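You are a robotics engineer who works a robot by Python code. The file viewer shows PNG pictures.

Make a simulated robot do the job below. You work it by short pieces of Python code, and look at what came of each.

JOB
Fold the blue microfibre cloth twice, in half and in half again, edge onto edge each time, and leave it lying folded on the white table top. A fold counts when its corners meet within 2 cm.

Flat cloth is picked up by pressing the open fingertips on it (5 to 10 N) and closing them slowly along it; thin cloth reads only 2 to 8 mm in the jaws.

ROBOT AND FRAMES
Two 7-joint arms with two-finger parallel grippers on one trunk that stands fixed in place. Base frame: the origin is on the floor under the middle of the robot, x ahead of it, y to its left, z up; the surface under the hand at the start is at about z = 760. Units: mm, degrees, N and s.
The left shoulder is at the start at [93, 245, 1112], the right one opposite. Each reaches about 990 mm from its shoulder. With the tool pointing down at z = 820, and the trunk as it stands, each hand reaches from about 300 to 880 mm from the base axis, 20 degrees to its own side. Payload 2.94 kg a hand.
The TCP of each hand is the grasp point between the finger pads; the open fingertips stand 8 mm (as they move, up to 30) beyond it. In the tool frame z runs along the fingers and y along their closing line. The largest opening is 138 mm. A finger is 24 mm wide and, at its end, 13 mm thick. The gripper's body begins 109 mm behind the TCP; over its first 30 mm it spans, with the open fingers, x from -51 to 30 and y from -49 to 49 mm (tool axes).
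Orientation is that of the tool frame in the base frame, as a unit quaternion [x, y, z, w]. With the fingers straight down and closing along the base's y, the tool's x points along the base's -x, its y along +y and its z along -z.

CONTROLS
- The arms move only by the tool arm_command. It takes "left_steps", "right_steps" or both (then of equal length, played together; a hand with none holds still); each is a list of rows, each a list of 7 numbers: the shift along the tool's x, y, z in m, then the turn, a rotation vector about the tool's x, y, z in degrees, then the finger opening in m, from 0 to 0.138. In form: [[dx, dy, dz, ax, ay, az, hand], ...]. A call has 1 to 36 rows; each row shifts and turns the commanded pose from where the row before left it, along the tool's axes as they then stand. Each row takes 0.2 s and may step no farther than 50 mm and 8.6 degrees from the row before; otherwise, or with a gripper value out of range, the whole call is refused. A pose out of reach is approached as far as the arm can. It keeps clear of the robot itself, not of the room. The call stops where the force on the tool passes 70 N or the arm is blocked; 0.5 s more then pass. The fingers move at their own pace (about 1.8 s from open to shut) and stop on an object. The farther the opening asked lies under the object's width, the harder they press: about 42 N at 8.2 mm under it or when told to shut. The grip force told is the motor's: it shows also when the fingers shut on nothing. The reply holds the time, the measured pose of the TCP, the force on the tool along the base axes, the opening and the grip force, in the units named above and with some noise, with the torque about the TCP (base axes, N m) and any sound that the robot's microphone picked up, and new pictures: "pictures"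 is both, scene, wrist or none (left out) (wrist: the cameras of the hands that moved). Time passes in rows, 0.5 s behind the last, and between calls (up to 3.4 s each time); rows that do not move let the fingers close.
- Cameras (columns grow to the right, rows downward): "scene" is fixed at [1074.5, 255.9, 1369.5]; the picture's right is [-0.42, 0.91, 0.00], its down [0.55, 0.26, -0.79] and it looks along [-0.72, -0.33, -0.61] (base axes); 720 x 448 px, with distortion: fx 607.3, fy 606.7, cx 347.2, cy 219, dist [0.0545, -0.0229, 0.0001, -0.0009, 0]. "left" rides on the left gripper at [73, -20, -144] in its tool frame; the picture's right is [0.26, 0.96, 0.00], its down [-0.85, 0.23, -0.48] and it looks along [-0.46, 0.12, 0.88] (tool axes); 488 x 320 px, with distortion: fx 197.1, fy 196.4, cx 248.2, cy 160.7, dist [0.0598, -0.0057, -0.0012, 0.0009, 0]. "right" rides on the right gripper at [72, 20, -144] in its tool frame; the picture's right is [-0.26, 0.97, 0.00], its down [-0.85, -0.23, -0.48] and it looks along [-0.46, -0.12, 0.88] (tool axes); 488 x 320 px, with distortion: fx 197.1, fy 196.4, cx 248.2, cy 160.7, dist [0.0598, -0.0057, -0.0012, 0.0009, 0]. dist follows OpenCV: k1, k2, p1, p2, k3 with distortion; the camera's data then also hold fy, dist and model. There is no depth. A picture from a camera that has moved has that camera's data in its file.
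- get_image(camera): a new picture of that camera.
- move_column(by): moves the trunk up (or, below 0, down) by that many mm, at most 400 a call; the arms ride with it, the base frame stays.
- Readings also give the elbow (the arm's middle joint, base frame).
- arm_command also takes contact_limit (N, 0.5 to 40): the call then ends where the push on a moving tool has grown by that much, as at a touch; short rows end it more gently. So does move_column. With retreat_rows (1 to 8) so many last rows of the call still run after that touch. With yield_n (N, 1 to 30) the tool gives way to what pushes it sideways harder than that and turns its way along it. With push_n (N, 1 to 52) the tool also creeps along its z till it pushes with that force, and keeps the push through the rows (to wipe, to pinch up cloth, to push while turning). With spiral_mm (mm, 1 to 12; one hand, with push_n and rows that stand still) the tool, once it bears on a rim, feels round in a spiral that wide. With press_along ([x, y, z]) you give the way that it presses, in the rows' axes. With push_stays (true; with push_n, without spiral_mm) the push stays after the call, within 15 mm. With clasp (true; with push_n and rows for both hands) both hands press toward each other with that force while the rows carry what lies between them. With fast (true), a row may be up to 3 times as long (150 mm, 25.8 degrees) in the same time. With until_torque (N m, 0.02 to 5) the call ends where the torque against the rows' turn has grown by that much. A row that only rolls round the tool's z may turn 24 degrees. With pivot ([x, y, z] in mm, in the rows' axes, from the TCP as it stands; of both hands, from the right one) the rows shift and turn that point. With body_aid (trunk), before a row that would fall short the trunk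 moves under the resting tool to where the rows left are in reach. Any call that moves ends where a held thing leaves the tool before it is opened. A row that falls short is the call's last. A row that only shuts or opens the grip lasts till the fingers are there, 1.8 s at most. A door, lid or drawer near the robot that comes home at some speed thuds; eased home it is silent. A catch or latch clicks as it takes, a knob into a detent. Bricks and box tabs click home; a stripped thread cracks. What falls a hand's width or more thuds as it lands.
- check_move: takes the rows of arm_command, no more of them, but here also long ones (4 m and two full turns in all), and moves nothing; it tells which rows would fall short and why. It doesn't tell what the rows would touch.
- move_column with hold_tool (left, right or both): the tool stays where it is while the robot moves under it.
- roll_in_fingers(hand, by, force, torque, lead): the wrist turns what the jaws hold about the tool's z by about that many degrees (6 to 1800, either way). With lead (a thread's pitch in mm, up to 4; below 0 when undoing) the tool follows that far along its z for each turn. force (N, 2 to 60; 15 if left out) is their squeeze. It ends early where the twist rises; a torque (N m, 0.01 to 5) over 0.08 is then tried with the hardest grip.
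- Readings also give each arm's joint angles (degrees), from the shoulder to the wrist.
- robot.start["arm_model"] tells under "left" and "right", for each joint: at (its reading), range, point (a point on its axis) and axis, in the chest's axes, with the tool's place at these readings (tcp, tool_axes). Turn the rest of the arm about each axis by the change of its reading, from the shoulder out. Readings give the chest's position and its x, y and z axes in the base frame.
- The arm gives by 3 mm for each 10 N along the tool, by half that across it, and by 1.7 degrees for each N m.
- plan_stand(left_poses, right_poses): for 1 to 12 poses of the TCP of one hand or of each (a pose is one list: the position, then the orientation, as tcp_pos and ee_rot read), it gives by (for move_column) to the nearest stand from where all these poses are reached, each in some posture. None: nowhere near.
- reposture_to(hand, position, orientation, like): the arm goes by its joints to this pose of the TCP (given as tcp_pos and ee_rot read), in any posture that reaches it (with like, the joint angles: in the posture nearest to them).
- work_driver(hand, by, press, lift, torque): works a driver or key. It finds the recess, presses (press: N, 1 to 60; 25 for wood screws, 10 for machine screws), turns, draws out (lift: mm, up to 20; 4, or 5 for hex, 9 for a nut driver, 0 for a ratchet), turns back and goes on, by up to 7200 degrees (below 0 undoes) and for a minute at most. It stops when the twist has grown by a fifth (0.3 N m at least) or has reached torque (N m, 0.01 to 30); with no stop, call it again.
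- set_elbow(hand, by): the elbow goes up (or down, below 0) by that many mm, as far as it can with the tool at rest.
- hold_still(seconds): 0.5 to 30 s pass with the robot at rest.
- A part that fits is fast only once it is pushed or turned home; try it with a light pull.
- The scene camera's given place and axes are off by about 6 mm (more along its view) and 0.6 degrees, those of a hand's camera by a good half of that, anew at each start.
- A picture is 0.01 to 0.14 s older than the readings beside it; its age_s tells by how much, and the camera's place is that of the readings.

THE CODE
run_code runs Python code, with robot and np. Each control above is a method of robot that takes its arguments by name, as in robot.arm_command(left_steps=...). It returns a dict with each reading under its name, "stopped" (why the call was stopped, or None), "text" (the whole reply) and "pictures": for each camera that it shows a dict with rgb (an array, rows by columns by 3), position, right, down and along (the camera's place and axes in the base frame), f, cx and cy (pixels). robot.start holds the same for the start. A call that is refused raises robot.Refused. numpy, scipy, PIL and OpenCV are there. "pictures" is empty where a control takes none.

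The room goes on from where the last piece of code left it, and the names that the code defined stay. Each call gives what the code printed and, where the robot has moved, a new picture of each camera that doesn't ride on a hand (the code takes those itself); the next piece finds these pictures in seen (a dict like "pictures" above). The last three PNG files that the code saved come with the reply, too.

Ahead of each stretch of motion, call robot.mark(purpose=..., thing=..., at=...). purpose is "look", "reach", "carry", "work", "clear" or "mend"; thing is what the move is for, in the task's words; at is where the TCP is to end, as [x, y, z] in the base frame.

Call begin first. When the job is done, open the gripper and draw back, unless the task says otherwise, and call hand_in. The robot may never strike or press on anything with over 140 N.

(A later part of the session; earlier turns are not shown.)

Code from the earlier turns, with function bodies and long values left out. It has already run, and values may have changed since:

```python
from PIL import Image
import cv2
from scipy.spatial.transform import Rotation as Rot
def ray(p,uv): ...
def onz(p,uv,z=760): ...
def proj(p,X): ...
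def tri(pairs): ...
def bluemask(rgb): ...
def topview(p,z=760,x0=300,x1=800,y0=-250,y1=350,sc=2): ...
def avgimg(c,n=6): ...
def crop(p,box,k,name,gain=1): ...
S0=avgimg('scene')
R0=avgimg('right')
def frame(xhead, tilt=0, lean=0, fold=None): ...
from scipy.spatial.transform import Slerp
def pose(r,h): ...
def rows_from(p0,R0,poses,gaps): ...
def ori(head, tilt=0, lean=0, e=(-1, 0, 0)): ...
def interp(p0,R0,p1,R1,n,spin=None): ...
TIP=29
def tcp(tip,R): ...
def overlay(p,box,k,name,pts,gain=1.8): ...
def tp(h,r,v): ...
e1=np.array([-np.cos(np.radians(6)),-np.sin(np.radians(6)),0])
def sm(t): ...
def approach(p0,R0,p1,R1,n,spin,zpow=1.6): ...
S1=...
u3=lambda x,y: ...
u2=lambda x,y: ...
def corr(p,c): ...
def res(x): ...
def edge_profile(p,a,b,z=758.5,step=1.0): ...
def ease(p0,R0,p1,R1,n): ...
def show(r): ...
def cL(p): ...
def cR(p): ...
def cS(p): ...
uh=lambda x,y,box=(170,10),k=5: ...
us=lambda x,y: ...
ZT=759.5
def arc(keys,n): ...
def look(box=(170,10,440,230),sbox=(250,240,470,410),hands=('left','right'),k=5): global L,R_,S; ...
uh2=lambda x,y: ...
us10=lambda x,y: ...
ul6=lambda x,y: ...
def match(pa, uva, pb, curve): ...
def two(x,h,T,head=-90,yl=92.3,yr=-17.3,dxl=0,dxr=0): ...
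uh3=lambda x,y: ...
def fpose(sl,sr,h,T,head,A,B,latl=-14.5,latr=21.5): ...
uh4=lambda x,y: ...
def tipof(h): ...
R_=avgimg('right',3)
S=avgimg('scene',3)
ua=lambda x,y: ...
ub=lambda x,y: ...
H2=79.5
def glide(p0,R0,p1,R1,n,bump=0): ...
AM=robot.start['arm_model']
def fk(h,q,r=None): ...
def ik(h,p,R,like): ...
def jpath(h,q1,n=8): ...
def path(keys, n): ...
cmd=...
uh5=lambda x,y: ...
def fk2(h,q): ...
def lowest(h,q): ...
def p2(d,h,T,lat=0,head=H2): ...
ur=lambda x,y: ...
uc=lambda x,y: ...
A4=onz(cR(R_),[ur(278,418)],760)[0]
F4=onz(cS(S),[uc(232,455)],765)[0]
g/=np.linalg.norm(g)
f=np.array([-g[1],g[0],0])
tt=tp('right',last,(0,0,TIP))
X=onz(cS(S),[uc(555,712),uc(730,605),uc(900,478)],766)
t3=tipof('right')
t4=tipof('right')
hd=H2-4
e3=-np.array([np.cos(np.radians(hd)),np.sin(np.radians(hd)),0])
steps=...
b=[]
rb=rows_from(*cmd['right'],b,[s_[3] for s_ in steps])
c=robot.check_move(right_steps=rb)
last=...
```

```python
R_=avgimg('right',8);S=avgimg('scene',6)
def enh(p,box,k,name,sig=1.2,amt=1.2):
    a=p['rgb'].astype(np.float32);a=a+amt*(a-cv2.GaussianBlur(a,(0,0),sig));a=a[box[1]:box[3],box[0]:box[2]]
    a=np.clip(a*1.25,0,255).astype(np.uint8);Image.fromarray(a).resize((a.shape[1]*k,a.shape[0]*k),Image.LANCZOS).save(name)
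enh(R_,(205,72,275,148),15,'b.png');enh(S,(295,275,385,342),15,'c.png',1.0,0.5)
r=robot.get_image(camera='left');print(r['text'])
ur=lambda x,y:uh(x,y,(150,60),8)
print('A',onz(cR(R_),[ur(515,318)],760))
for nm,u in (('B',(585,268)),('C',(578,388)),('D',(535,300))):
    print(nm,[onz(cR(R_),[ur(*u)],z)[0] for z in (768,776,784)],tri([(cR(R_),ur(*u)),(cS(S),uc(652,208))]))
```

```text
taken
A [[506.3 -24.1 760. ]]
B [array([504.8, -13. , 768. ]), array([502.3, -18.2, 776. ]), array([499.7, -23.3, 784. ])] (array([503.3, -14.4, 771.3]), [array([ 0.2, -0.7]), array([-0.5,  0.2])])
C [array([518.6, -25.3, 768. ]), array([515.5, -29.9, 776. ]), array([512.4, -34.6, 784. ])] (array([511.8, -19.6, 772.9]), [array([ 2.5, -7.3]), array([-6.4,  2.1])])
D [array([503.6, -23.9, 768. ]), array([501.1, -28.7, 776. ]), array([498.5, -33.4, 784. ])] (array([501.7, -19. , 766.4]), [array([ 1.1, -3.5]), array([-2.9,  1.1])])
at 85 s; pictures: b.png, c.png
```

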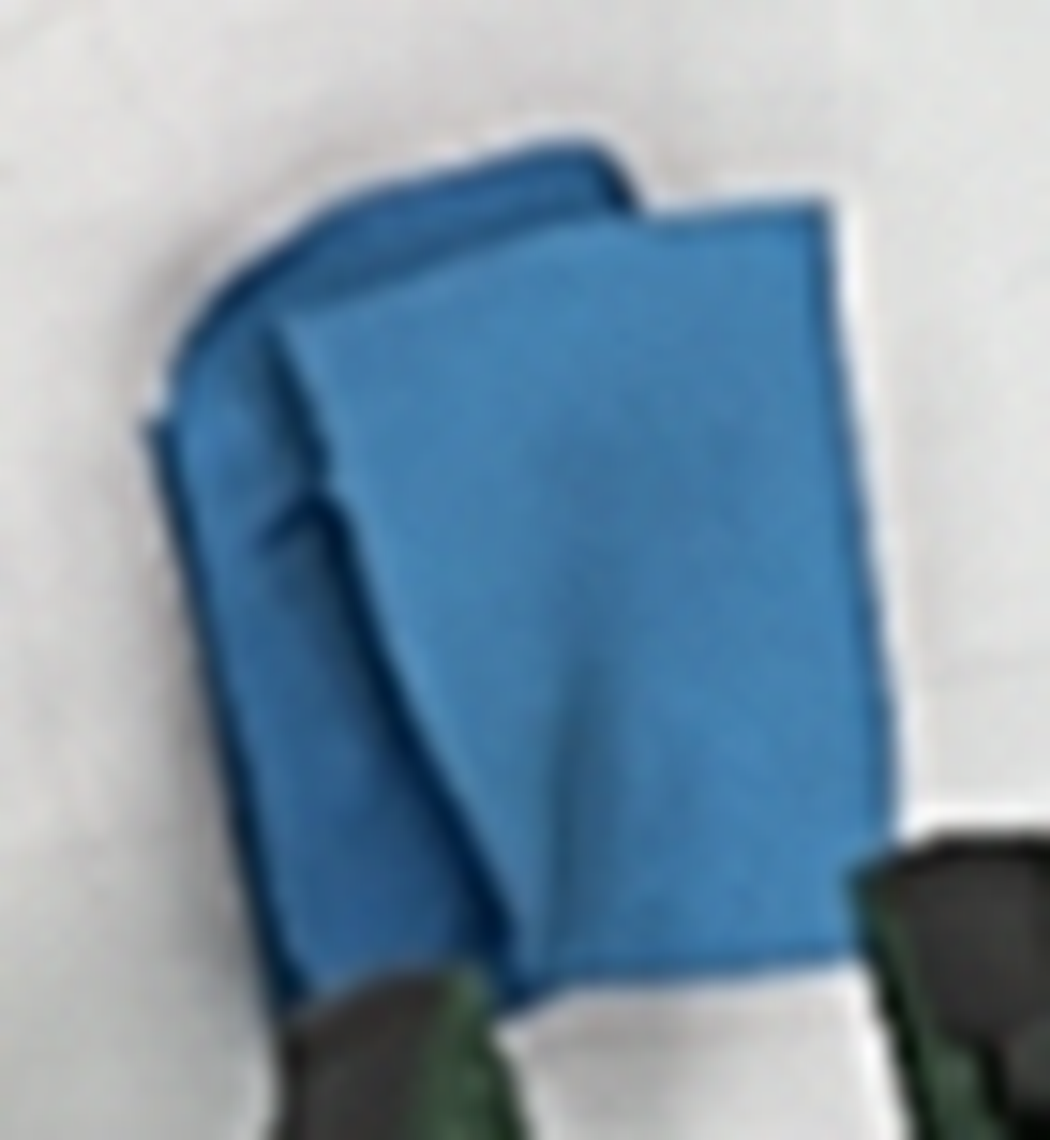

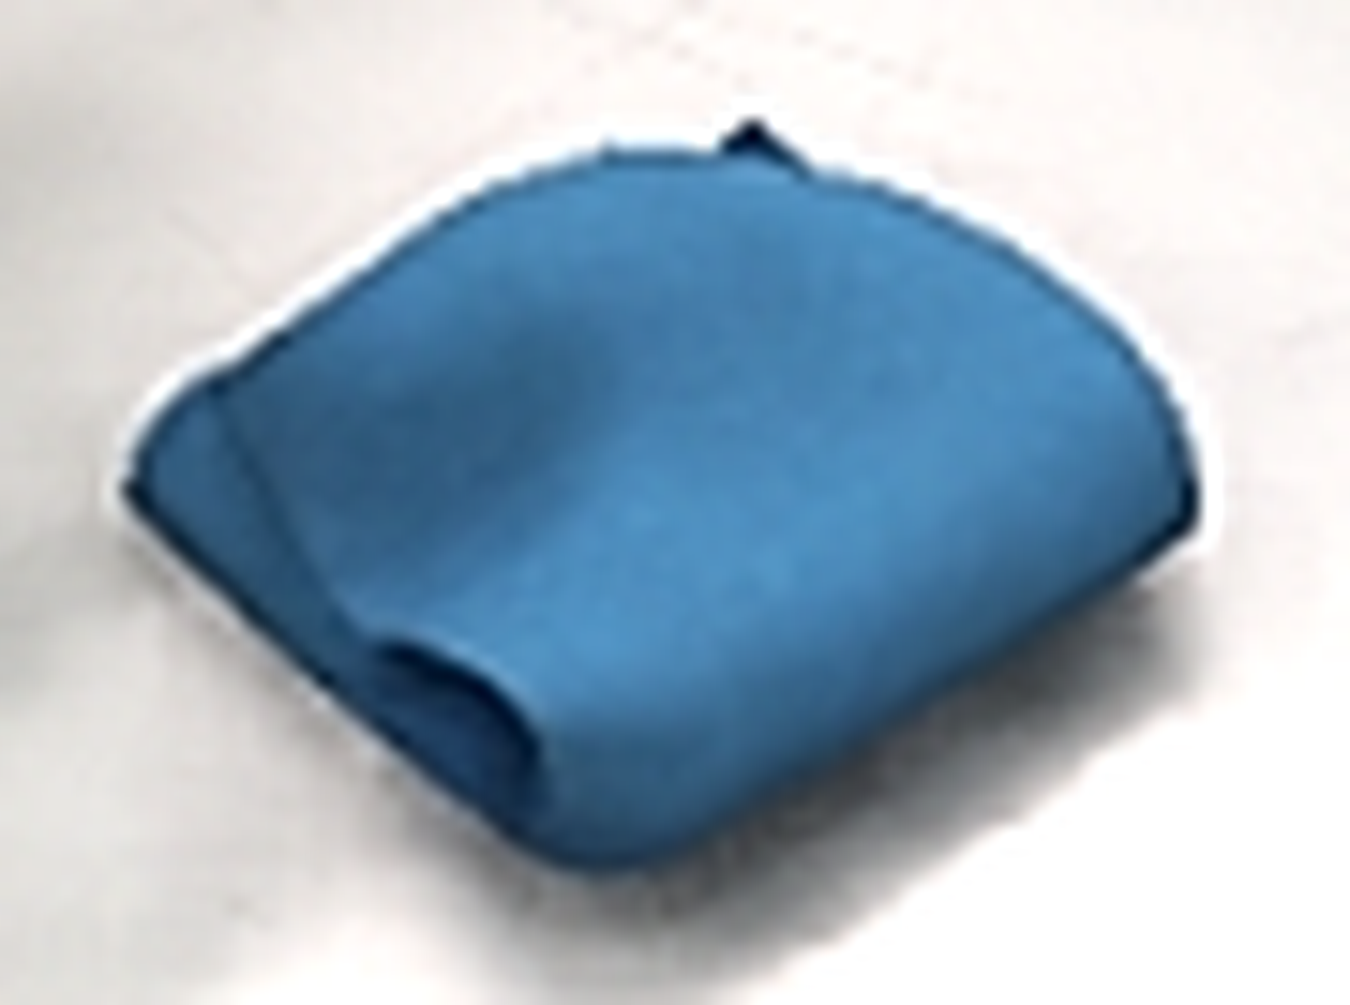

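```python
ur=lambda x,y:uh(x,y,(205,72),15);uc=lambda x,y:uh(x,y,(295,275),15)
Rc,Sc=cR(R_),cS(S)
print('A',onz(Rc,[ur(140,418)],760)[0])
for nm,u in (('B',(272,315)),('D',(165,390)),('C',(252,550))):
    for n2,v in (('peak',(752,116)),('kink',(607,145))): print(nm,n2,tri([(Rc,ur(*u)),(Sc,uc(*v))]))
print('peak ray',[onz(Sc,[uc(752,116)],z)[0] for z in (764,768,772,776)],[ (proj(Rc,onz(Sc,[uc(752,116)],z))[0]+.5-[205,72])*15 for z in (764,768,772,776)])
print('kink ray',[onz(Sc,[uc(607,145)],z)[0] for z in (764,768,772,776,780)],[ (proj(Rc,onz(Sc,[uc(607,145)],z))[0]+.5-[205,72])*15 for z in (764,768,772,776,780)])
print('top fold end',tri([(Rc,ur(530,985)),(Sc,uc(207,385))]),[onz(Sc,[uc(207,385)],z)[0] for z in (768,772,776)])
print('base fold end',onz(Sc,[uc(120,488)],764))
print('loop top',tri([(Rc,ur(828,200)),(Sc,uc(1130,340))]))
Se=[uc(*p) for p in [(207,385),(290,330),(380,260),(470,200),(540,168),(607,145)]]
for p in [(330,470),(360,580),(400,700),(460,820),(520,930)]: print('top end edge',match(Rc,ur(*p),Sc,Se))
Se=[uc(*p) for p in [(607,145),(700,150),(820,172),(930,205),(1040,265),(1130,340),(1190,450)]]
for p in [(350,298),(450,262),(560,222),(700,215),(820,203)]: print('top side edge',match(Rc,ur(*p),Sc,Se))
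```

```text
A [506.4 -24.2 760. ]
B peak (array([503. , -14.4, 771.4]), [array([ 0.1, -0.4]), array([-0.3,  0.2])])
B kink (array([506.7, -20.7, 771.8]), [array([-1.5,  5.1]), array([ 4.2, -1.7])])
D peak (array([501.5, -19.7, 765.8]), [array([ 1.3, -3.9]), array([-3.2,  1.2])])
D kink (array([505.1, -26. , 766. ]), [array([-0.5,  1.6]), array([ 1.4, -0.5])])
C peak (array([511.6, -20. , 772.7]), [array([ 2.6, -7.4]), array([-6.5,  2.2])])
C kink (array([515.1, -26.1, 772.5]), [array([ 0.7, -2.2]), array([-1.8,  0.6])])
peak ray [array([495.6, -17.4, 764. ]), array([499.4, -15.6, 768. ]), array([503.2, -13.8, 772. ]), array([507., -12., 776.])] [array([153.5, 252.8]), array([218.9, 279.5]), array([284.1, 306.1]), array([349.3, 332.7])]
kink ray [array([504.9, -28.2, 764. ]), array([508.7, -26.4, 768. ]), array([512.4, -24.5, 772. ]), array([516.2, -22.6, 776. ]), array([519.9, -20.8, 780. ])] [array([125.5, 427.8]), array([190.7, 453. ]), array([255.7, 478.1]), array([320.6, 503.2]), array([385.4, 528.2])]
top fold end (array([561.8, -35.8, 782.2]), [array([-0.9,  2.9]), array([ 3. , -0.7])]) [array([552.4, -45.9, 768. ]), array([555.9, -43.9, 772. ]), array([559.3, -41.9, 776. ])]
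base fold end [[563.9 -49.  764. ]]
loop top (array([524.7,  34.9, 783.1]), [array([-0.3,  0.9]), array([ 0.8, -0.4])])
top end edge (array([515.2, -21.6, 776.3]), np.float64(2.7))
top end edge (array([522.4, -24.5, 778.5]), np.float64(0.0))
top end edge (array([531.7, -28.3, 780.7]), np.float64(0.0))
top end edge (array([542.5, -30.5, 783.2]), np.float64(0.0))
top end edge (array([553. , -32.2, 785.4]), np.float64(0.0))
top side edge (array([506.6,  -6.8, 770.9]), np.float64(0.0))
top side edge (array([508.9,   2.1, 773.7]), np.float64(0.0))
top side edge (array([511.9,  13.2, 775.7]), np.float64(0.0))
top side edge (array([518.5,  24.8, 779.4]), np.float64(0.0))
top side edge (array([525.2,  36.3, 780.7]), np.float64(1.7))
at 85 s; pictures: none, as the robot has not moved
```

```python
fr=[robot.get_image(camera='right')['pictures']['right']['rgb'].astype(np.float32) for _ in range(30)]
M=np.mean(fr,0);print(np.std(fr,0)[100:130,230:250].mean())
box=(200,68,280,152);k=4
sub=M[box[1]-10:box[3]+10,box[0]-10:box[2]+10]
ch=(sub[...,2]*0.5+sub[...,1]*0.5)/255
up=cv2.resize(ch,None,fx=k,fy=k,interpolation=cv2.INTER_CUBIC)
def rl(im,s,n):
    u=im.copy()
    for _ in range(n): u*=cv2.GaussianBlur(im/np.maximum(cv2.GaussianBlur(u,(0,0),s),1e-4),(0,0),s)
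    return u
for nm,s_,n in (('a.png',1.0,30),('b.png',1.3,60)):
    u=rl(up,s_*k,n)[10*k:-10*k,10*k:-10*k]
    u=np.clip((u-0.12)/(0.62-0.12),0,1)
    Image.fromarray((u*255).astype(np.uint8)).resize((80*14,84*14),Image.BICUBIC).save(nm)
```

```text
4.9561048
at 85 s; pictures: a.png, b.png
```

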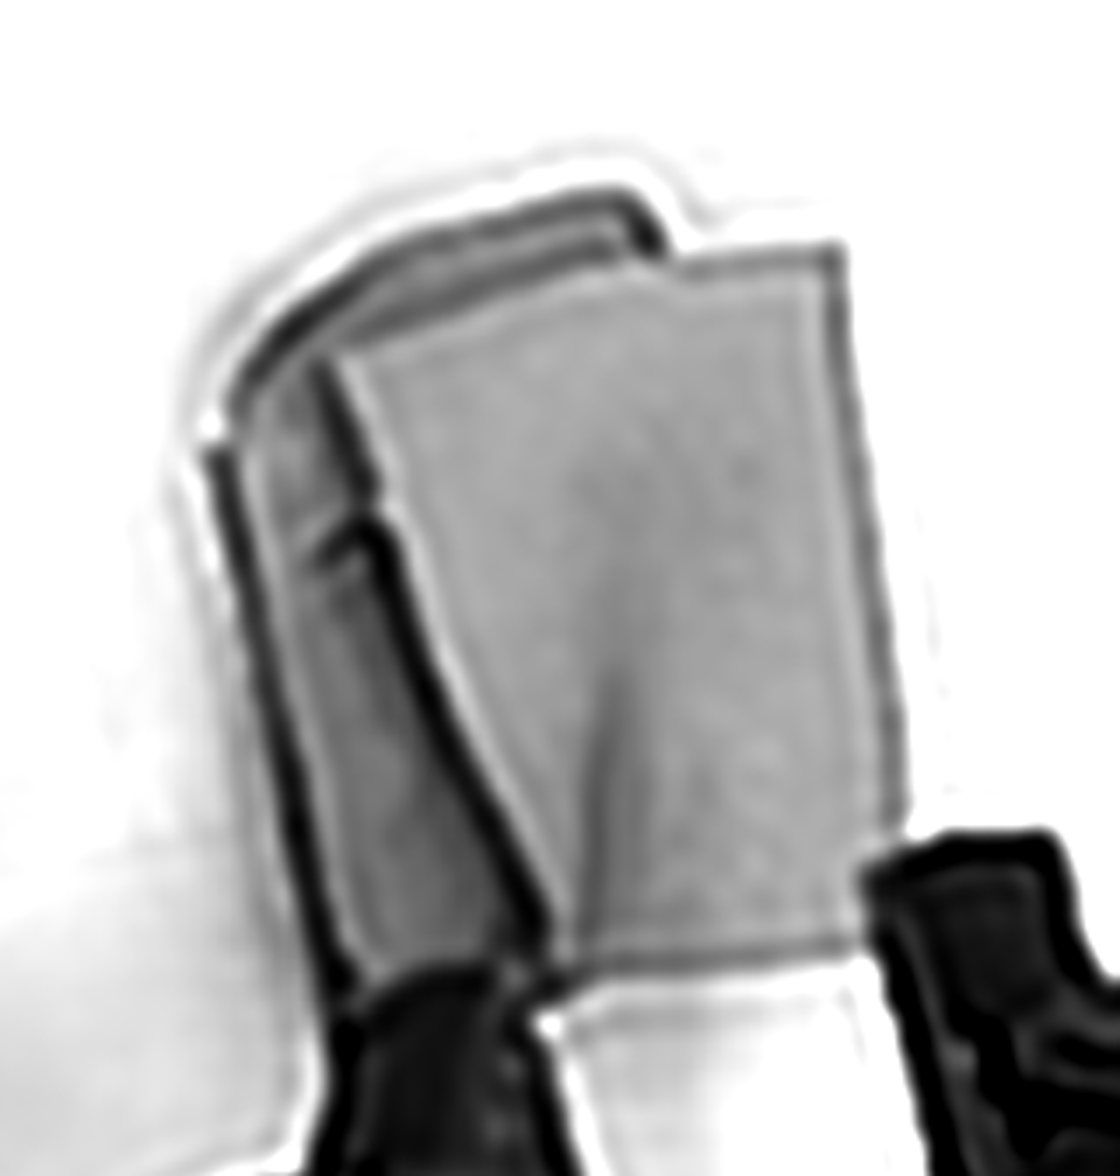

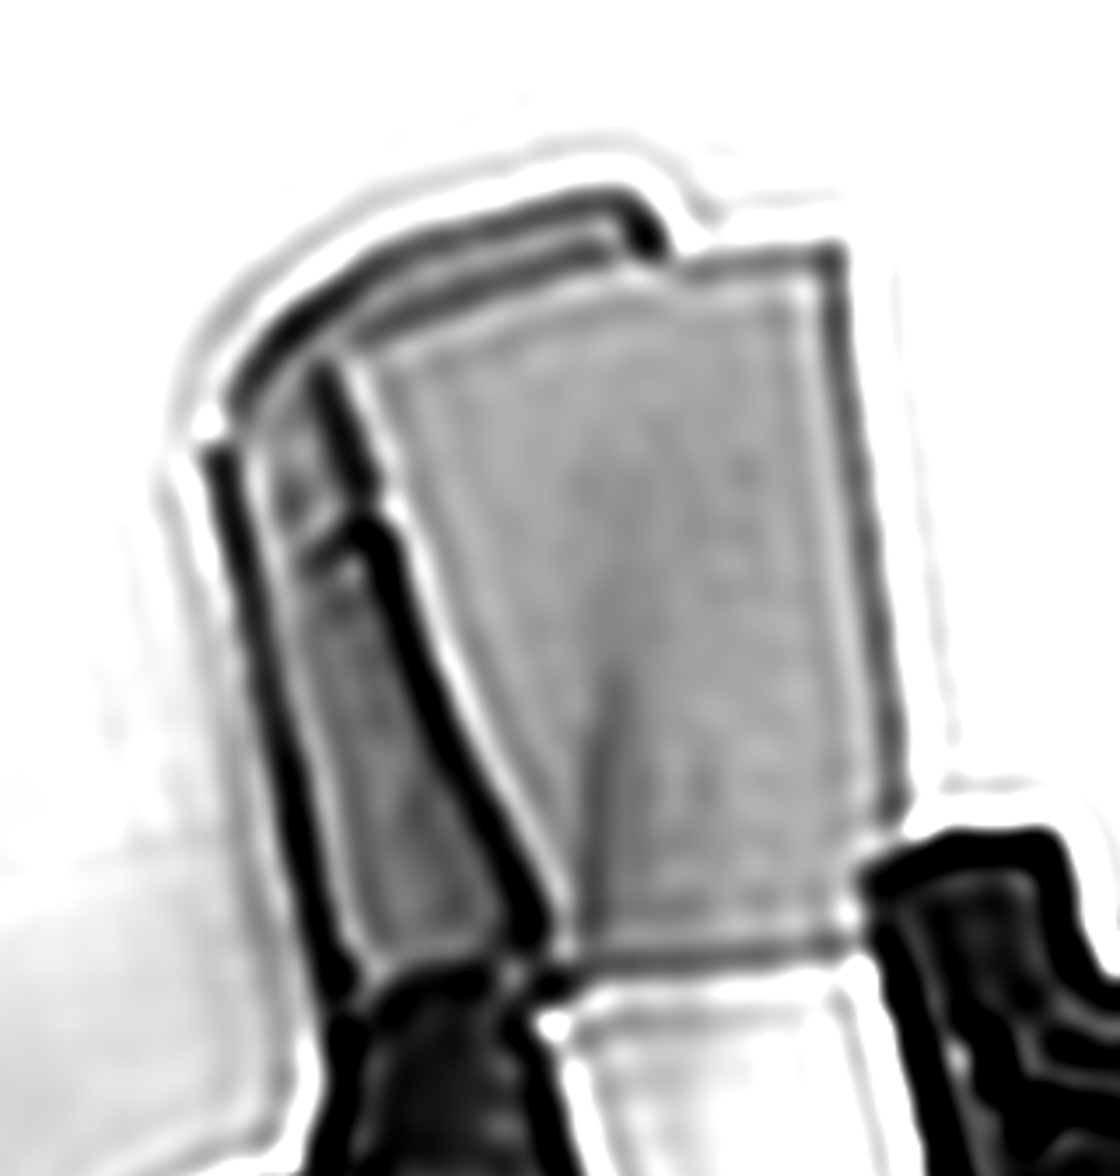

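```python
A5=np.array([506.4,-24.2,ZT]);g=np.array([np.cos(np.radians(-22)),np.sin(np.radians(-22)),0]);f=np.array([-g[1],g[0],0])
def sw(X): X=np.array(X);return np.array([(X-A5)@f,(X-A5)@g,X[2]])
def at(s_,w_,z): X=A5+f*s_+g*w_;X[2]=z;return X
RV=ori(-112,0,0,e1)
N=14
a=glide(*cmd['left'],tcp(at(-8,10,800),RV),RV,N,35)
Rb=ori(hd+90,50,0,e3)
b=glide(*cmd['right'],tcp([490,-225,855],Rb),Rb,8,8);b+=[b[-1]]*(N-8)
ra=rows_from(*cmd['left'],a,[36]*N);rb=rows_from(*cmd['right'],b,[23]*N)
print([np.round(p+R.apply([0,0,TIP])).tolist() for p,R in a]);print(max(np.linalg.norm(r[:3]) for r in ra+rb))
print([int(min(np.linalg.norm(p+R.apply([85,-22,-155])-q-Q.apply([x,0,z])) for x,z in ((0,29),(0,-40),(0,-130),(72,-150)))) for (p,R),(q,Q) in zip(a,b)])
c=robot.check_move(left_steps=ra,right_steps=rb);print(c['text'])
if 'every row' in c['text']:
    robot.mark(purpose='mend',thing='curled corner of the blue microfibre cloth',at=[float(v) for v in a[-1][0]])
    last=robot.arm_command(left_steps=ra,right_steps=rb,pictures='both');show(last)
    cmd={'left':a[-1],'right':b[-1]}
    Rold=Rc
    L=avgimg('left',8);R_=avgimg('right',8);S=avgimg('scene',3)
    u=proj(cL(L),at(25,25,770))[0].astype(int);LB=(u[0]-55,u[1]-45,u[0]+55,u[1]+45);print(LB);enh(L,LB,12,'a.png',1,0.3)
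    u=proj(cR(R_),at(25,25,770))[0].astype(int);RB=(u[0]-35,u[1]-35,u[0]+35,u[1]+35);print(RB);enh(R_,RB,14,'b.png')
```

```text
[[558.0, 313.0, 891.0], [555.0, 292.0, 892.0], [552.0, 268.0, 893.0], [548.0, 240.0, 892.0], [544.0, 210.0, 891.0], [540.0, 179.0, 887.0], [536.0, 147.0, 880.0], [532.0, 115.0, 871.0], [528.0, 84.0, 859.0], [524.0, 55.0, 847.0], [521.0, 27.0, 833.0], [518.0, 2.0, 820.0], [515.0, -19.0, 809.0], [513.0, -35.0, 800.0]]
0.033393509784886755
[384, 381, 377, 373, 367, 358, 344, 325, 293, 262, 232, 205, 183, 165]
every row is in reach
left tip [553.1 277.1 892.8] F [-0.1, 0.4, -0.3] T [-0.12, 0.02, -0.02] gap 36.4 grip 0.0
right tip [ 520.6 -107.5  860.3] F [0.1, 0.0, -0.7] T [-0.01, 0.0, -0.02] gap 22.7 grip 0.1
stopped stopped in row 5 (right hand): the arm was blocked (forearm on something outside); the commanded pose is now the measured one clock 86.2 ['the right forearm leant on something, up to 33 N', 'stops so far: 1', 'stopped in row 5 (right hand): the arm was blocked (forearm on something outside); the commanded pose is now the measured one']
(np.int64(324), np.int64(-324), np.int64(434), np.int64(-234))
(np.int64(217), np.int64(69), np.int64(287), np.int64(139))
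at 86 s; pictures: scene, a.png, b.png
```

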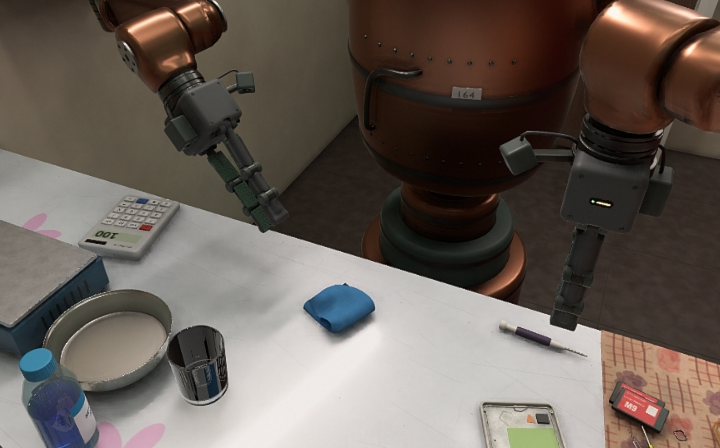

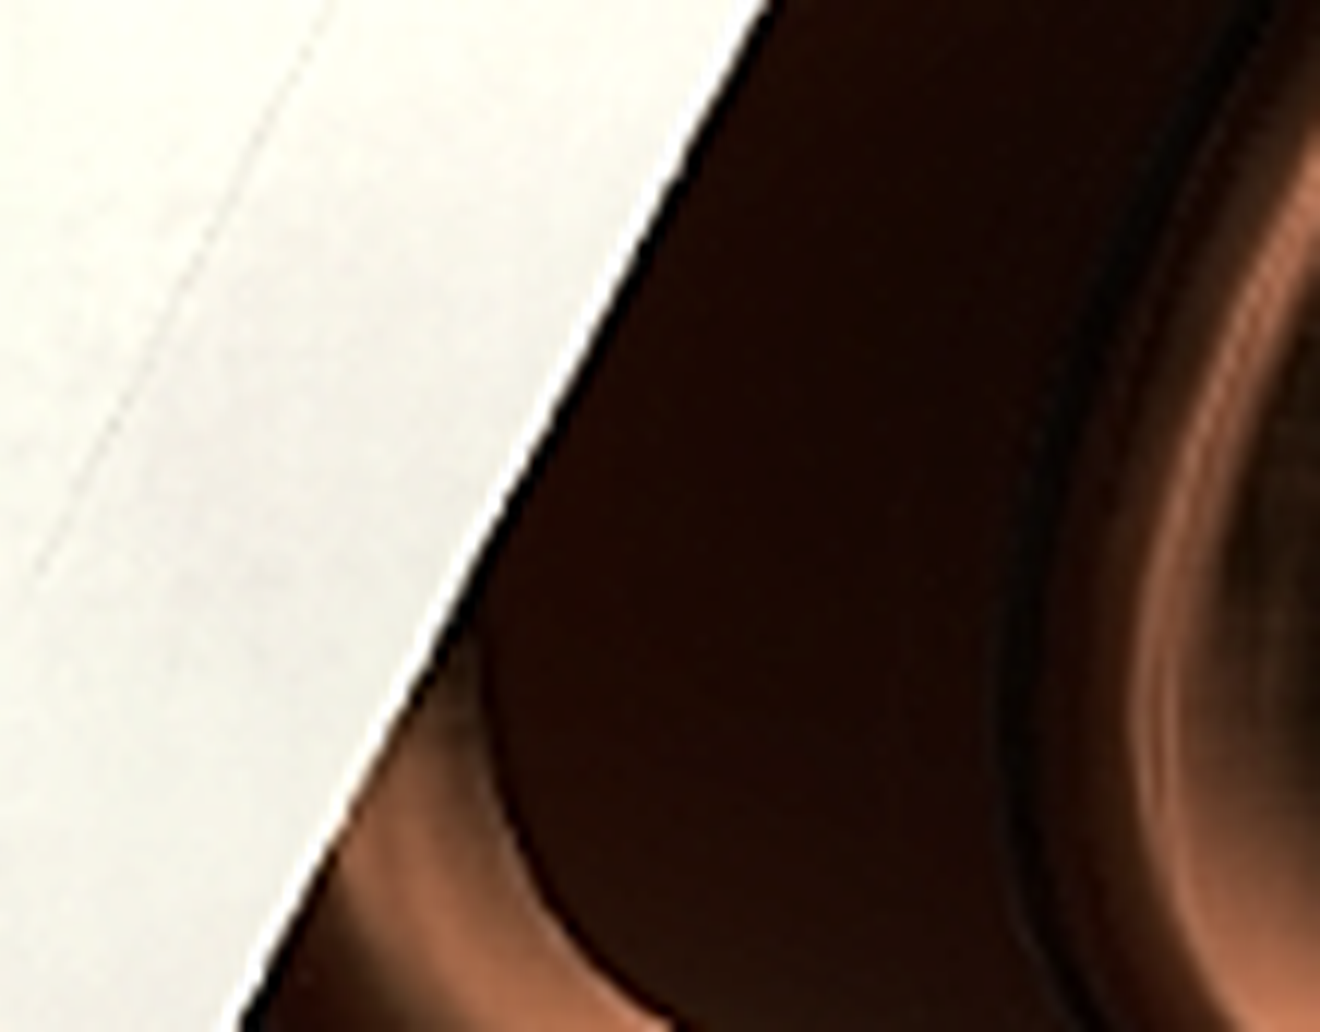

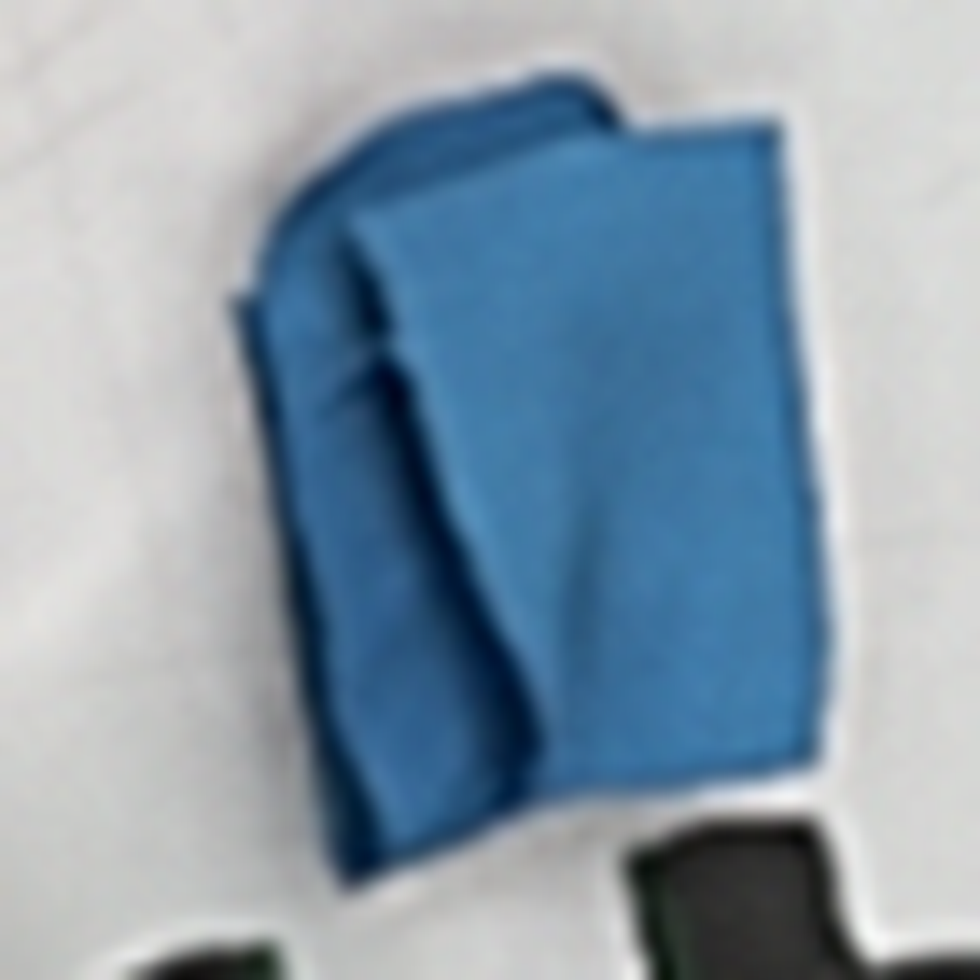

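```python
print(last['text'])
print('wall foot',onz(cS(S0),[(256,222),(300,176),(356,116)],0))
print(fk2('right',last['right_joint angles'])[0])
Image.fromarray(np.clip(S['rgb']*1.6,0,255).astype(np.uint8)).resize((1440,896),Image.LANCZOS).save('c.png')
print('wall foot in first right picture',onz(cR(R0),[u2(400,490),u2(385,570)],0))
```

```text
clock: 86.2
left_tcp_pos: [552.9, 277.1, 921.8]
left_ee_rot: [0.714, -0.701, 0.002, -0.002]
left_contact_force: [-0.1, 0.4, -0.3]
left_torque: [-0.12, 0.02, -0.02]
left_finger_gap: 36.4
left_gripper_force: 0.0
left_joint angles: [120.8, 76.2, -117.9, 100.9, -66.3, 69.4, -51.9]
left_elbow: [310.6, 502.8, 1289.7]
right_tcp_pos: [515.5, -127.7, 880.5]
right_ee_rot: [0.116, 0.914, 0.387, 0.048]
right_contact_force: [0.1, 0.0, -0.7]
right_torque: [-0.01, 0.0, -0.02]
right_finger_gap: 22.7
right_gripper_force: 0.1
right_joint angles: [38.9, 72.1, -30.3, 136.0, 89.6, -54.3, 77.2]
right_elbow: [233.1, -577.2, 1017.3]
left joints allow a turn about the tool's z of: [120.0, -230.0]
right joints allow a turn about the tool's z of: [90.0, -250.0]
the right forearm leant on something, up to 33 N
trunk travel left (down, up): [-276.0, 458.0]
chest position: [51.1, 1.2, 1106.3]
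chest axes: [[0.99, -0.0003, -0.1409], [0.0002, 1.0, -0.0009], [0.1409, 0.0009, 0.99]]
stops so far: 1
stopped in row 5 (right hand): the arm was blocked (forearm on something outside); the commanded pose is now the measured one
wall foot [[ -383.5  -789.     -0. ]
 [ -718.6  -787.4     0. ]
 [-1279.   -789.9     0. ]]
[[  70.4 -173.8 1103.8]
 [  84.6 -246.4 1106.5]
 [ 121.8 -349.  1080.3]
 [ 238.4 -577.7 1018.8]
 [ 313.  -491.1 1031.5]
 [ 469.7 -306.2 1059.3]
 [ 479.4 -267.9 1021.1]]
wall foot in first right picture [[ 1878.  -1005.2     0. ]
 [ 2385.2 -1278.      0. ]]
at 86 s; pictures: c.png
```

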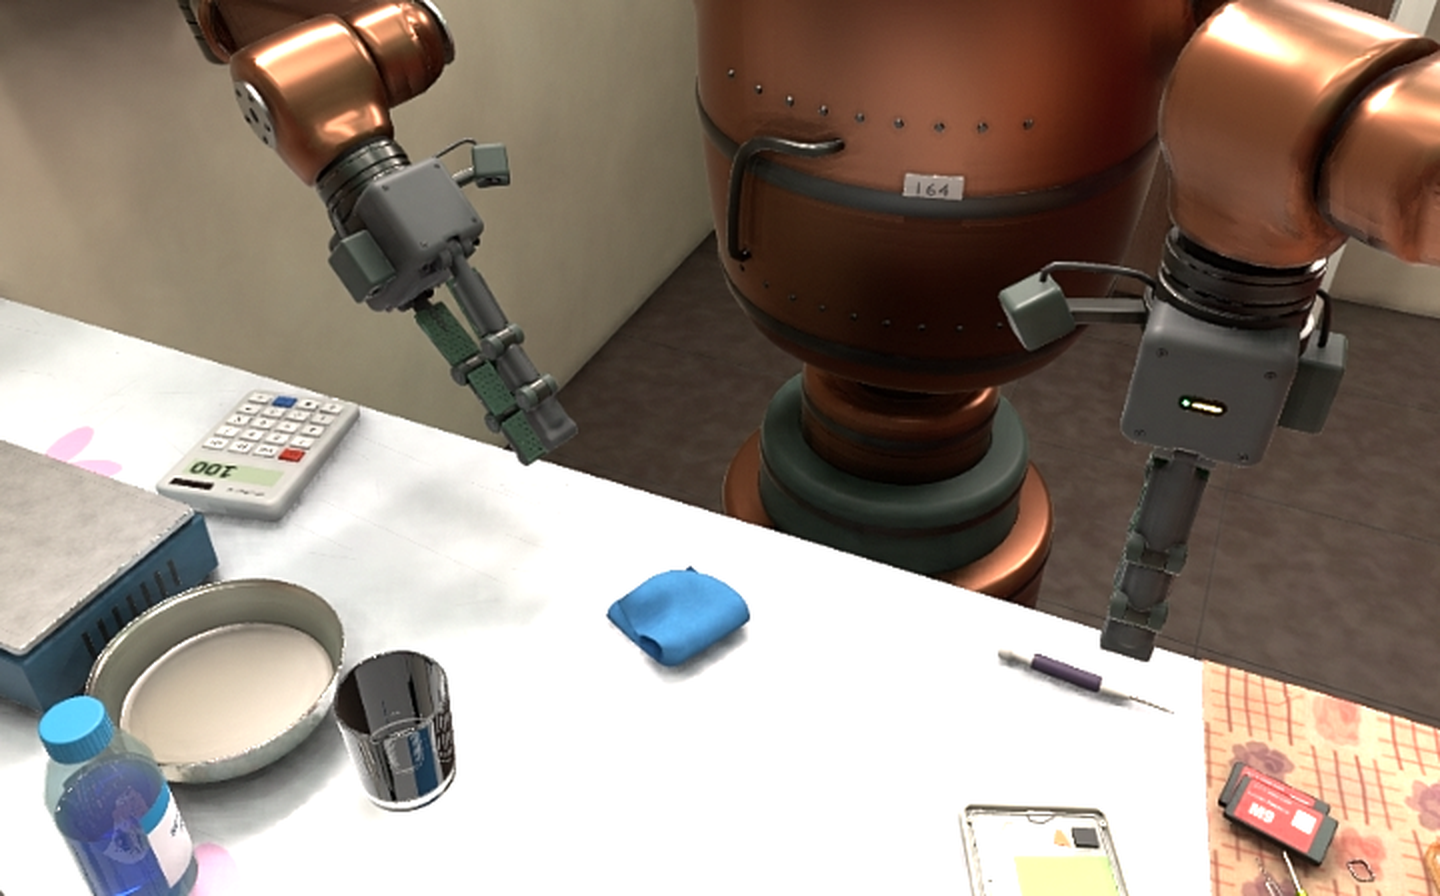

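```python
print('table/wall line',onz(cR(R0),[u2(2,332),u2(80,405),u2(155,478)],757))
print('wall/floor in right pic',onz(cR(R0),[u2(400,490),u2(385,570)],0),onz(cR(R0),[u2(400,490),u2(385,570)],757))
P_,A_=fk2('right',last['right_joint angles']);print(P_[3],A_[3].round(2).tolist(),A_[4].round(2).tolist(),P_[4])
Image.fromarray(np.clip(R_['rgb']*1.3,0,255).astype(np.uint8)).resize((1464,960),Image.LANCZOS).save('b.png')
crop(S,(0,0,260,200),5,'c.png',2.2)
crop(S1,(40,0,300,200),5,'a.png',2.2)
```

```text
table/wall line [[ 680.1 -805.1  757. ]
 [ 785.1 -803.6  757. ]
 [ 918.  -802.8  757. ]]
wall/floor in right pic [[ 1878.  -1005.2     0. ]
 [ 2385.2 -1278.      0. ]] [[1034.3 -497.6  757. ]
 [1206.5 -590.2  757. ]]
[ 238.4 -577.7 1018.8] [0.09, -0.22, 0.97] [0.41, 0.9, 0.16] [ 313.  -491.1 1031.5]
at 86 s; pictures: b.png, c.png, a.png
```

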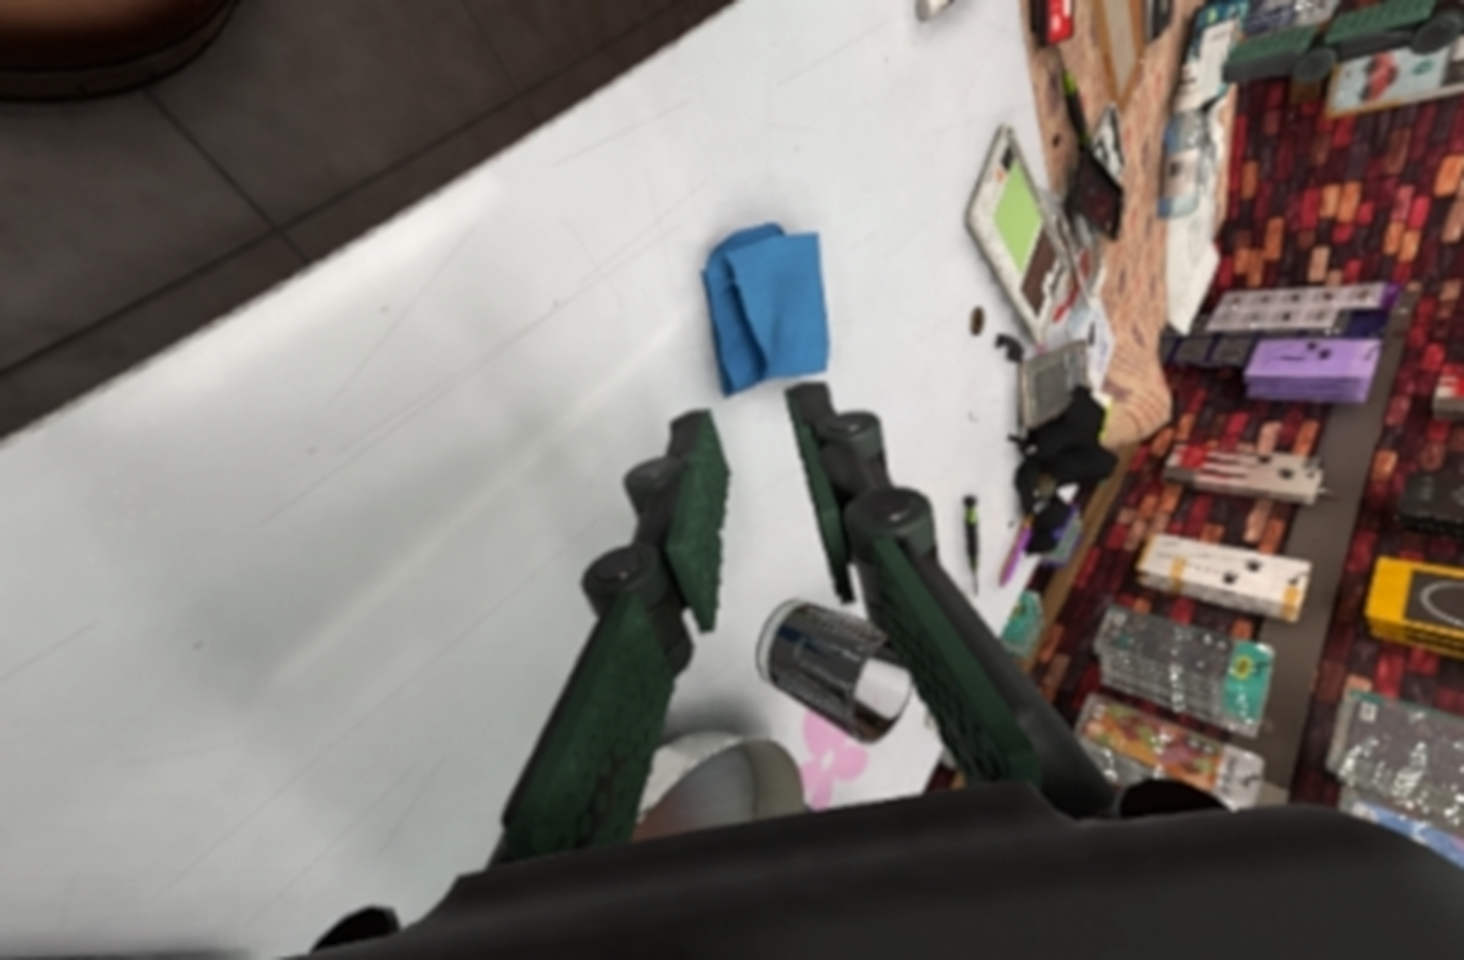

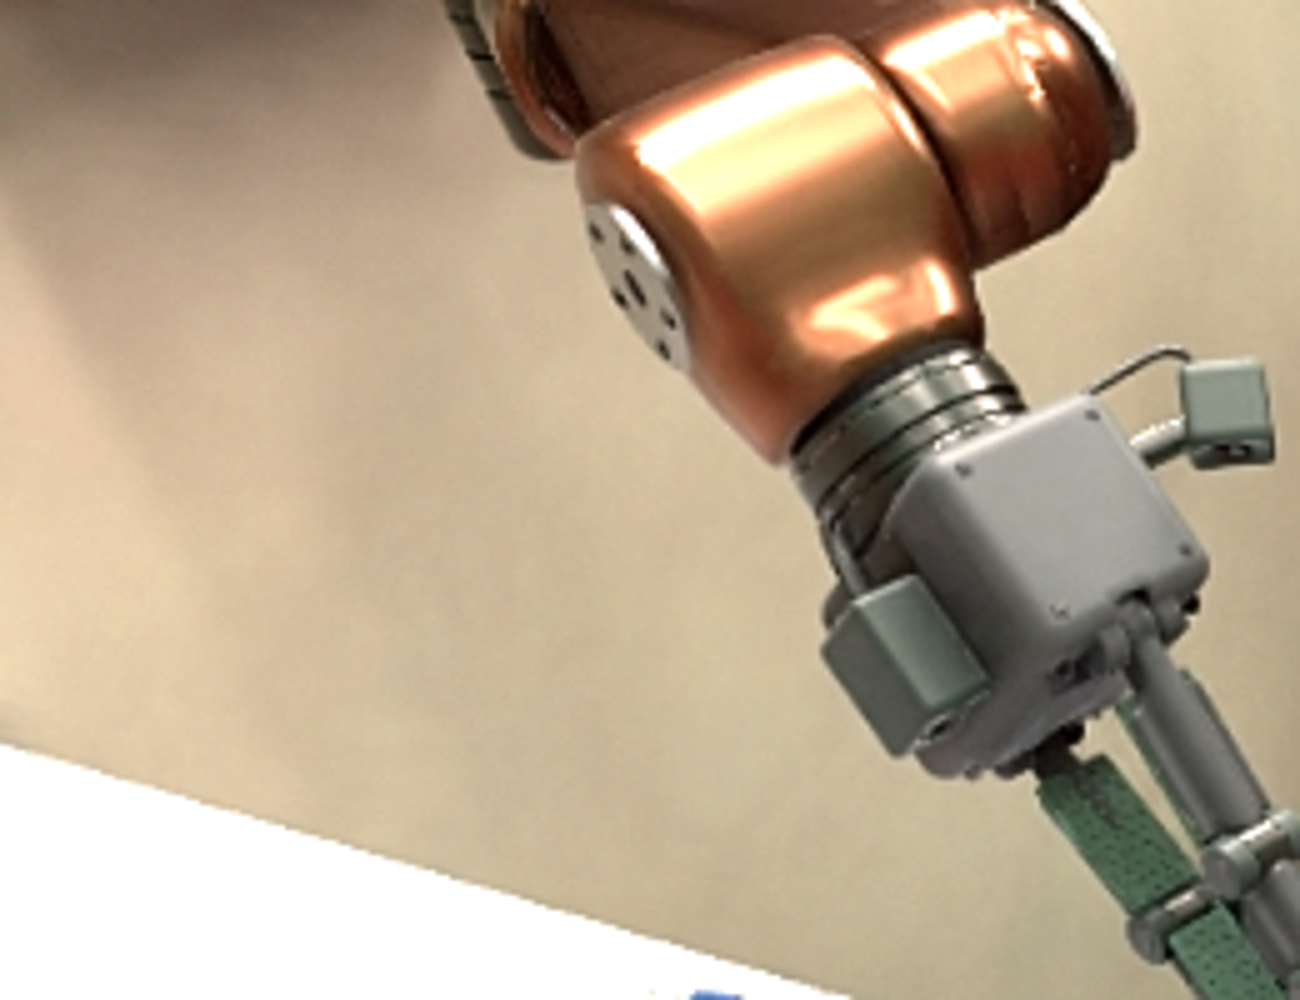

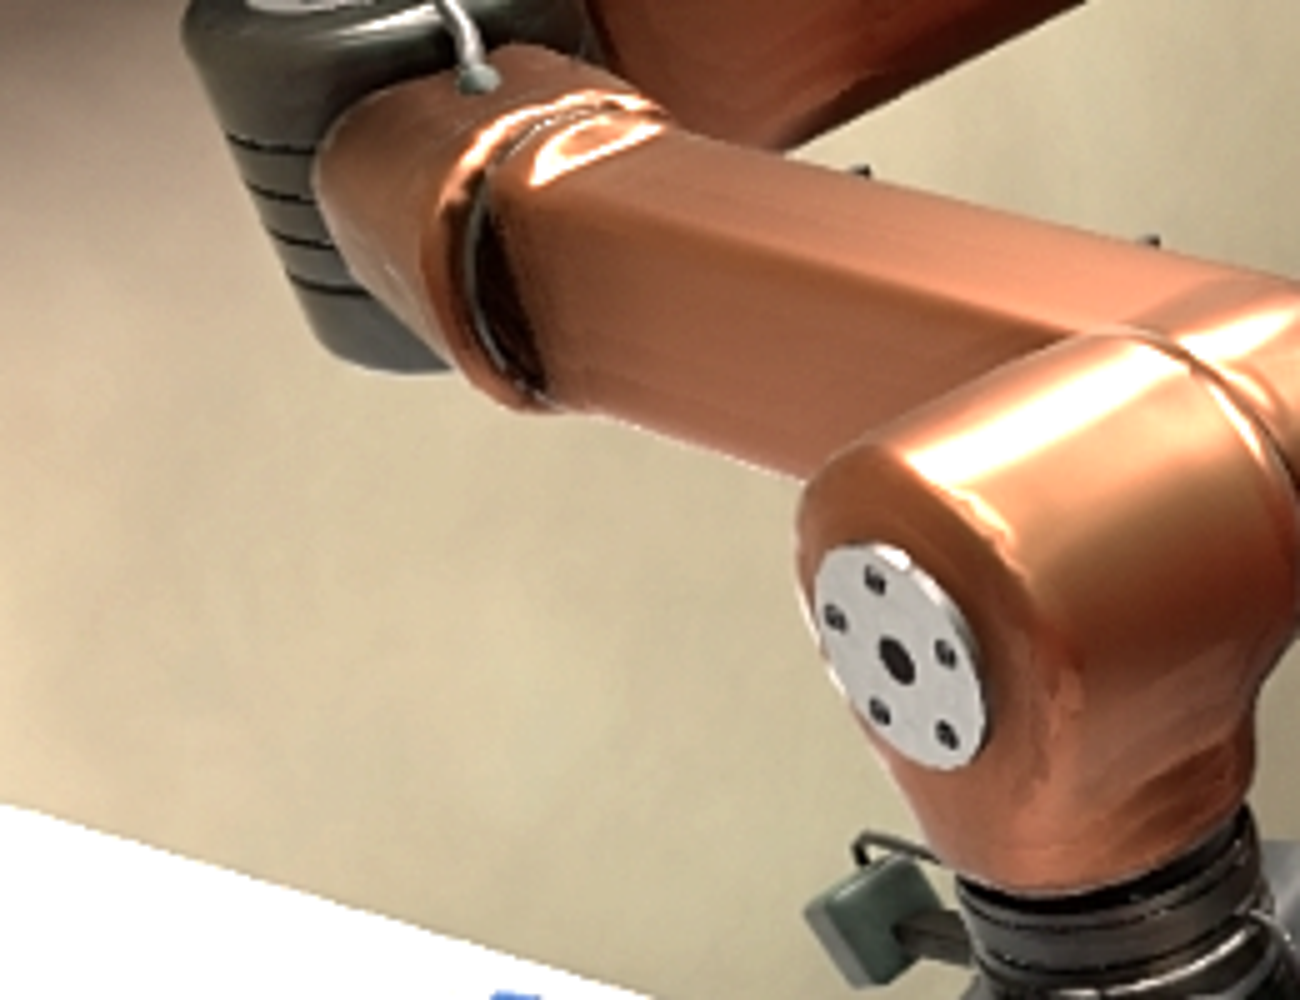

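```python
Rmid=cR(R_);um=lambda x,y:uh(x,y,(217,69),14)
print('C two right views',tri([(Rold,ur(252,550)),(Rmid,um(318,407))]),'B',tri([(Rold,ur(272,315)),(Rmid,um(350,212))]))
cmd={'left':pose(last,'left'),'right':pose(last,'right')}
N=13
a=glide(*cmd['left'],tcp(at(-8,10,800),RV),RV,N,30)
Rb=ori(hd+90,8,0,e3)
# untilt first (wrist moves left), then go forward, up and right
b=[];t0=tipof('right');t1=np.array([625,-235,915.]);sl=Slerp([0,1],Rot.concatenate([cmd['right'][1],Rb]))
for t in np.arange(1,N+1)/N:
    ur_=min(1,1-(1-t)**1.7);u=sm(t);ux=1-(1-t)**1.5
    R=sl(ur_);b.append((tcp(t0+(t1-t0)*np.array([ux,u,u]),R),R))
for pref in (0,0.2):
    q=np.array(last['right_joint angles']);out=[]
    for p,R in b:
        like=q.copy();like[:4]+=pref*(np.array(AM['right']['at'])[:4]-q[:4]);q,e=ik('right',p,R,like);out.append(np.round(fk2('right',q)[0][3]).astype(int).tolist())
    print(out)
ra=rows_from(*cmd['left'],a,[36]*N);rb=rows_from(*cmd['right'],b,[23]*N)
print([int(min(np.linalg.norm(p+R.apply([85,-22,-155])-q-Q.apply([x,0,z])) for x,z in ((0,29),(0,-40),(0,-130),(72,-150),(0,-260)))) for (p,R),(q,Q) in zip(a,b)])
print(robot.check_move(left_steps=ra,right_steps=rb)['text'],max(np.linalg.norm(r[3:6]) for r in ra+rb),max(np.linalg.norm(r[:3]) for r in ra+rb))
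```

```text
C two right views (array([517.4, -26. , 768.2]), [array([-0.3, -0.6]), array([0.3, 0.5])]) B (array([501.7, -17.1, 775.1]), [array([-0.1, -0.3]), array([0.1, 0.3])])
[[262, -567, 1024], [282, -558, 1032], [299, -549, 1041], [312, -542, 1051], [323, -536, 1061], [331, -530, 1070], [338, -526, 1078], [344, -522, 1086], [348, -518, 1092], [352, -515, 1098], [355, -512, 1102], [358, -509, 1104], [360, -508, 1105]]
[[263, -570, 1036], [283, -562, 1052], [298, -554, 1066], [311, -547, 1079], [321, -541, 1090], [329, -535, 1100], [335, -531, 1107], [340, -526, 1114], [345, -522, 1119], [348, -519, 1122], [352, -516, 1124], [355, -513, 1124], [357, -511, 1124]]
[360, 346, 329, 307, 286, 260, 234, 212, 194, 182, 174, 170, 167]
every row is in reach 4.8194171859496855 0.03131883194180126
at 86 s; pictures: scene
```

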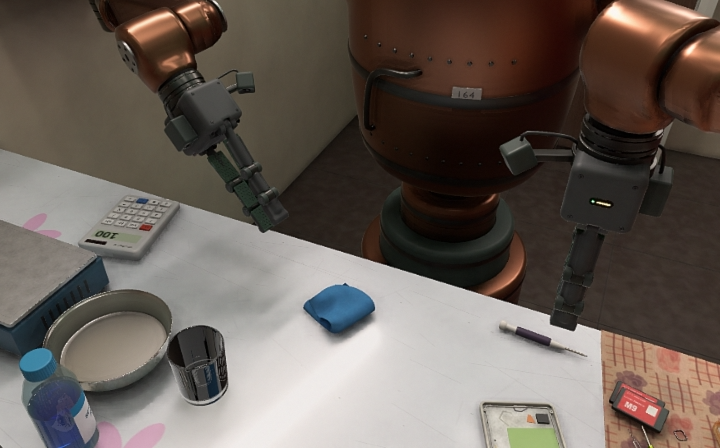

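```python
N=14
b=glide(*cmd['right'],tcp(at(-9,-2,792),RV),RV,N,12)
q=np.array(last['right_joint angles']);out=[]
for p,R in b:
    like=q.copy();like[:4]+=0.1*(np.array(AM['right']['at'])[:4]-q[:4]);q,e=ik('right',p,R,like);out.append(np.round(fk2('right',q)[0][3]).astype(int).tolist())
print(out);print([np.round(p+R.apply([0,0,TIP])).tolist() for p,R in b])
rb=rows_from(*cmd['right'],b,[40]*N);mx=max(np.linalg.norm(r[3:6]) for r in rb)
c=robot.check_move(right_steps=rb);print(c['text'],mx)
def closeup(n=10):
    global R_,S,RB
    R_=avgimg('right',n);S=avgimg('scene',3)
    u=proj(cR(R_),at(20,20,770))[0].astype(int);RB=(int(u[0]-50),int(u[1]-42),int(u[0]+50),int(u[1]+42));print(RB);enh(R_,RB,13,'b.png');enh(S,(295,265,385,342),14,'c.png',1.0,0.4)
if 'every row' in c['text'] and mx<8.6:
    robot.mark(purpose='mend',thing='curled corner of the blue microfibre cloth',at=[float(v) for v in b[-1][0]])
    last=robot.arm_command(right_steps=rb);show(last);print(last['right_elbow'],sw(tp('right',last,(0,0,TIP))))
    cmd['right']=b[-1]
    closeup()
```

```text
[[250, -574, 1025], [265, -567, 1030], [282, -558, 1034], [301, -547, 1039], [320, -534, 1043], [340, -518, 1046], [358, -501, 1050], [376, -482, 1052], [391, -463, 1055], [405, -444, 1056], [416, -426, 1057], [425, -410, 1056], [432, -395, 1056], [436, -384, 1054]]
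[[520.0, -104.0, 859.0], [519.0, -100.0, 857.0], [517.0, -95.0, 855.0], [516.0, -89.0, 852.0], [514.0, -83.0, 848.0], [513.0, -76.0, 844.0], [511.0, -70.0, 838.0], [509.0, -63.0, 832.0], [508.0, -57.0, 825.0], [506.0, -50.0, 817.0], [505.0, -45.0, 810.0], [503.0, -40.0, 803.0], [502.0, -35.0, 797.0], [501.0, -32.0, 792.0]]
every row is in reach 8.049010187290063
left tip [553.5 278.9 891.9] F [-0.6, -0.4, 0.0] T [0.0, -0.04, 0.0] gap 36.4 grip 0.1
right tip [502.2 -31.6 791. ] F [-0.8, 0.0, -0.1] T [-0.01, 0.02, 0.02] gap 39.6 grip 0.1
stopped None clock 89.6 ['the right forearm leant on something, up to 8 N', 'stops so far: 1']
[432.2, -383.2, 1038.3] [ -8.4  -1.1 791. ]
(188, 122, 288, 206)
at 90 s; pictures: scene, b.png, c.png
```

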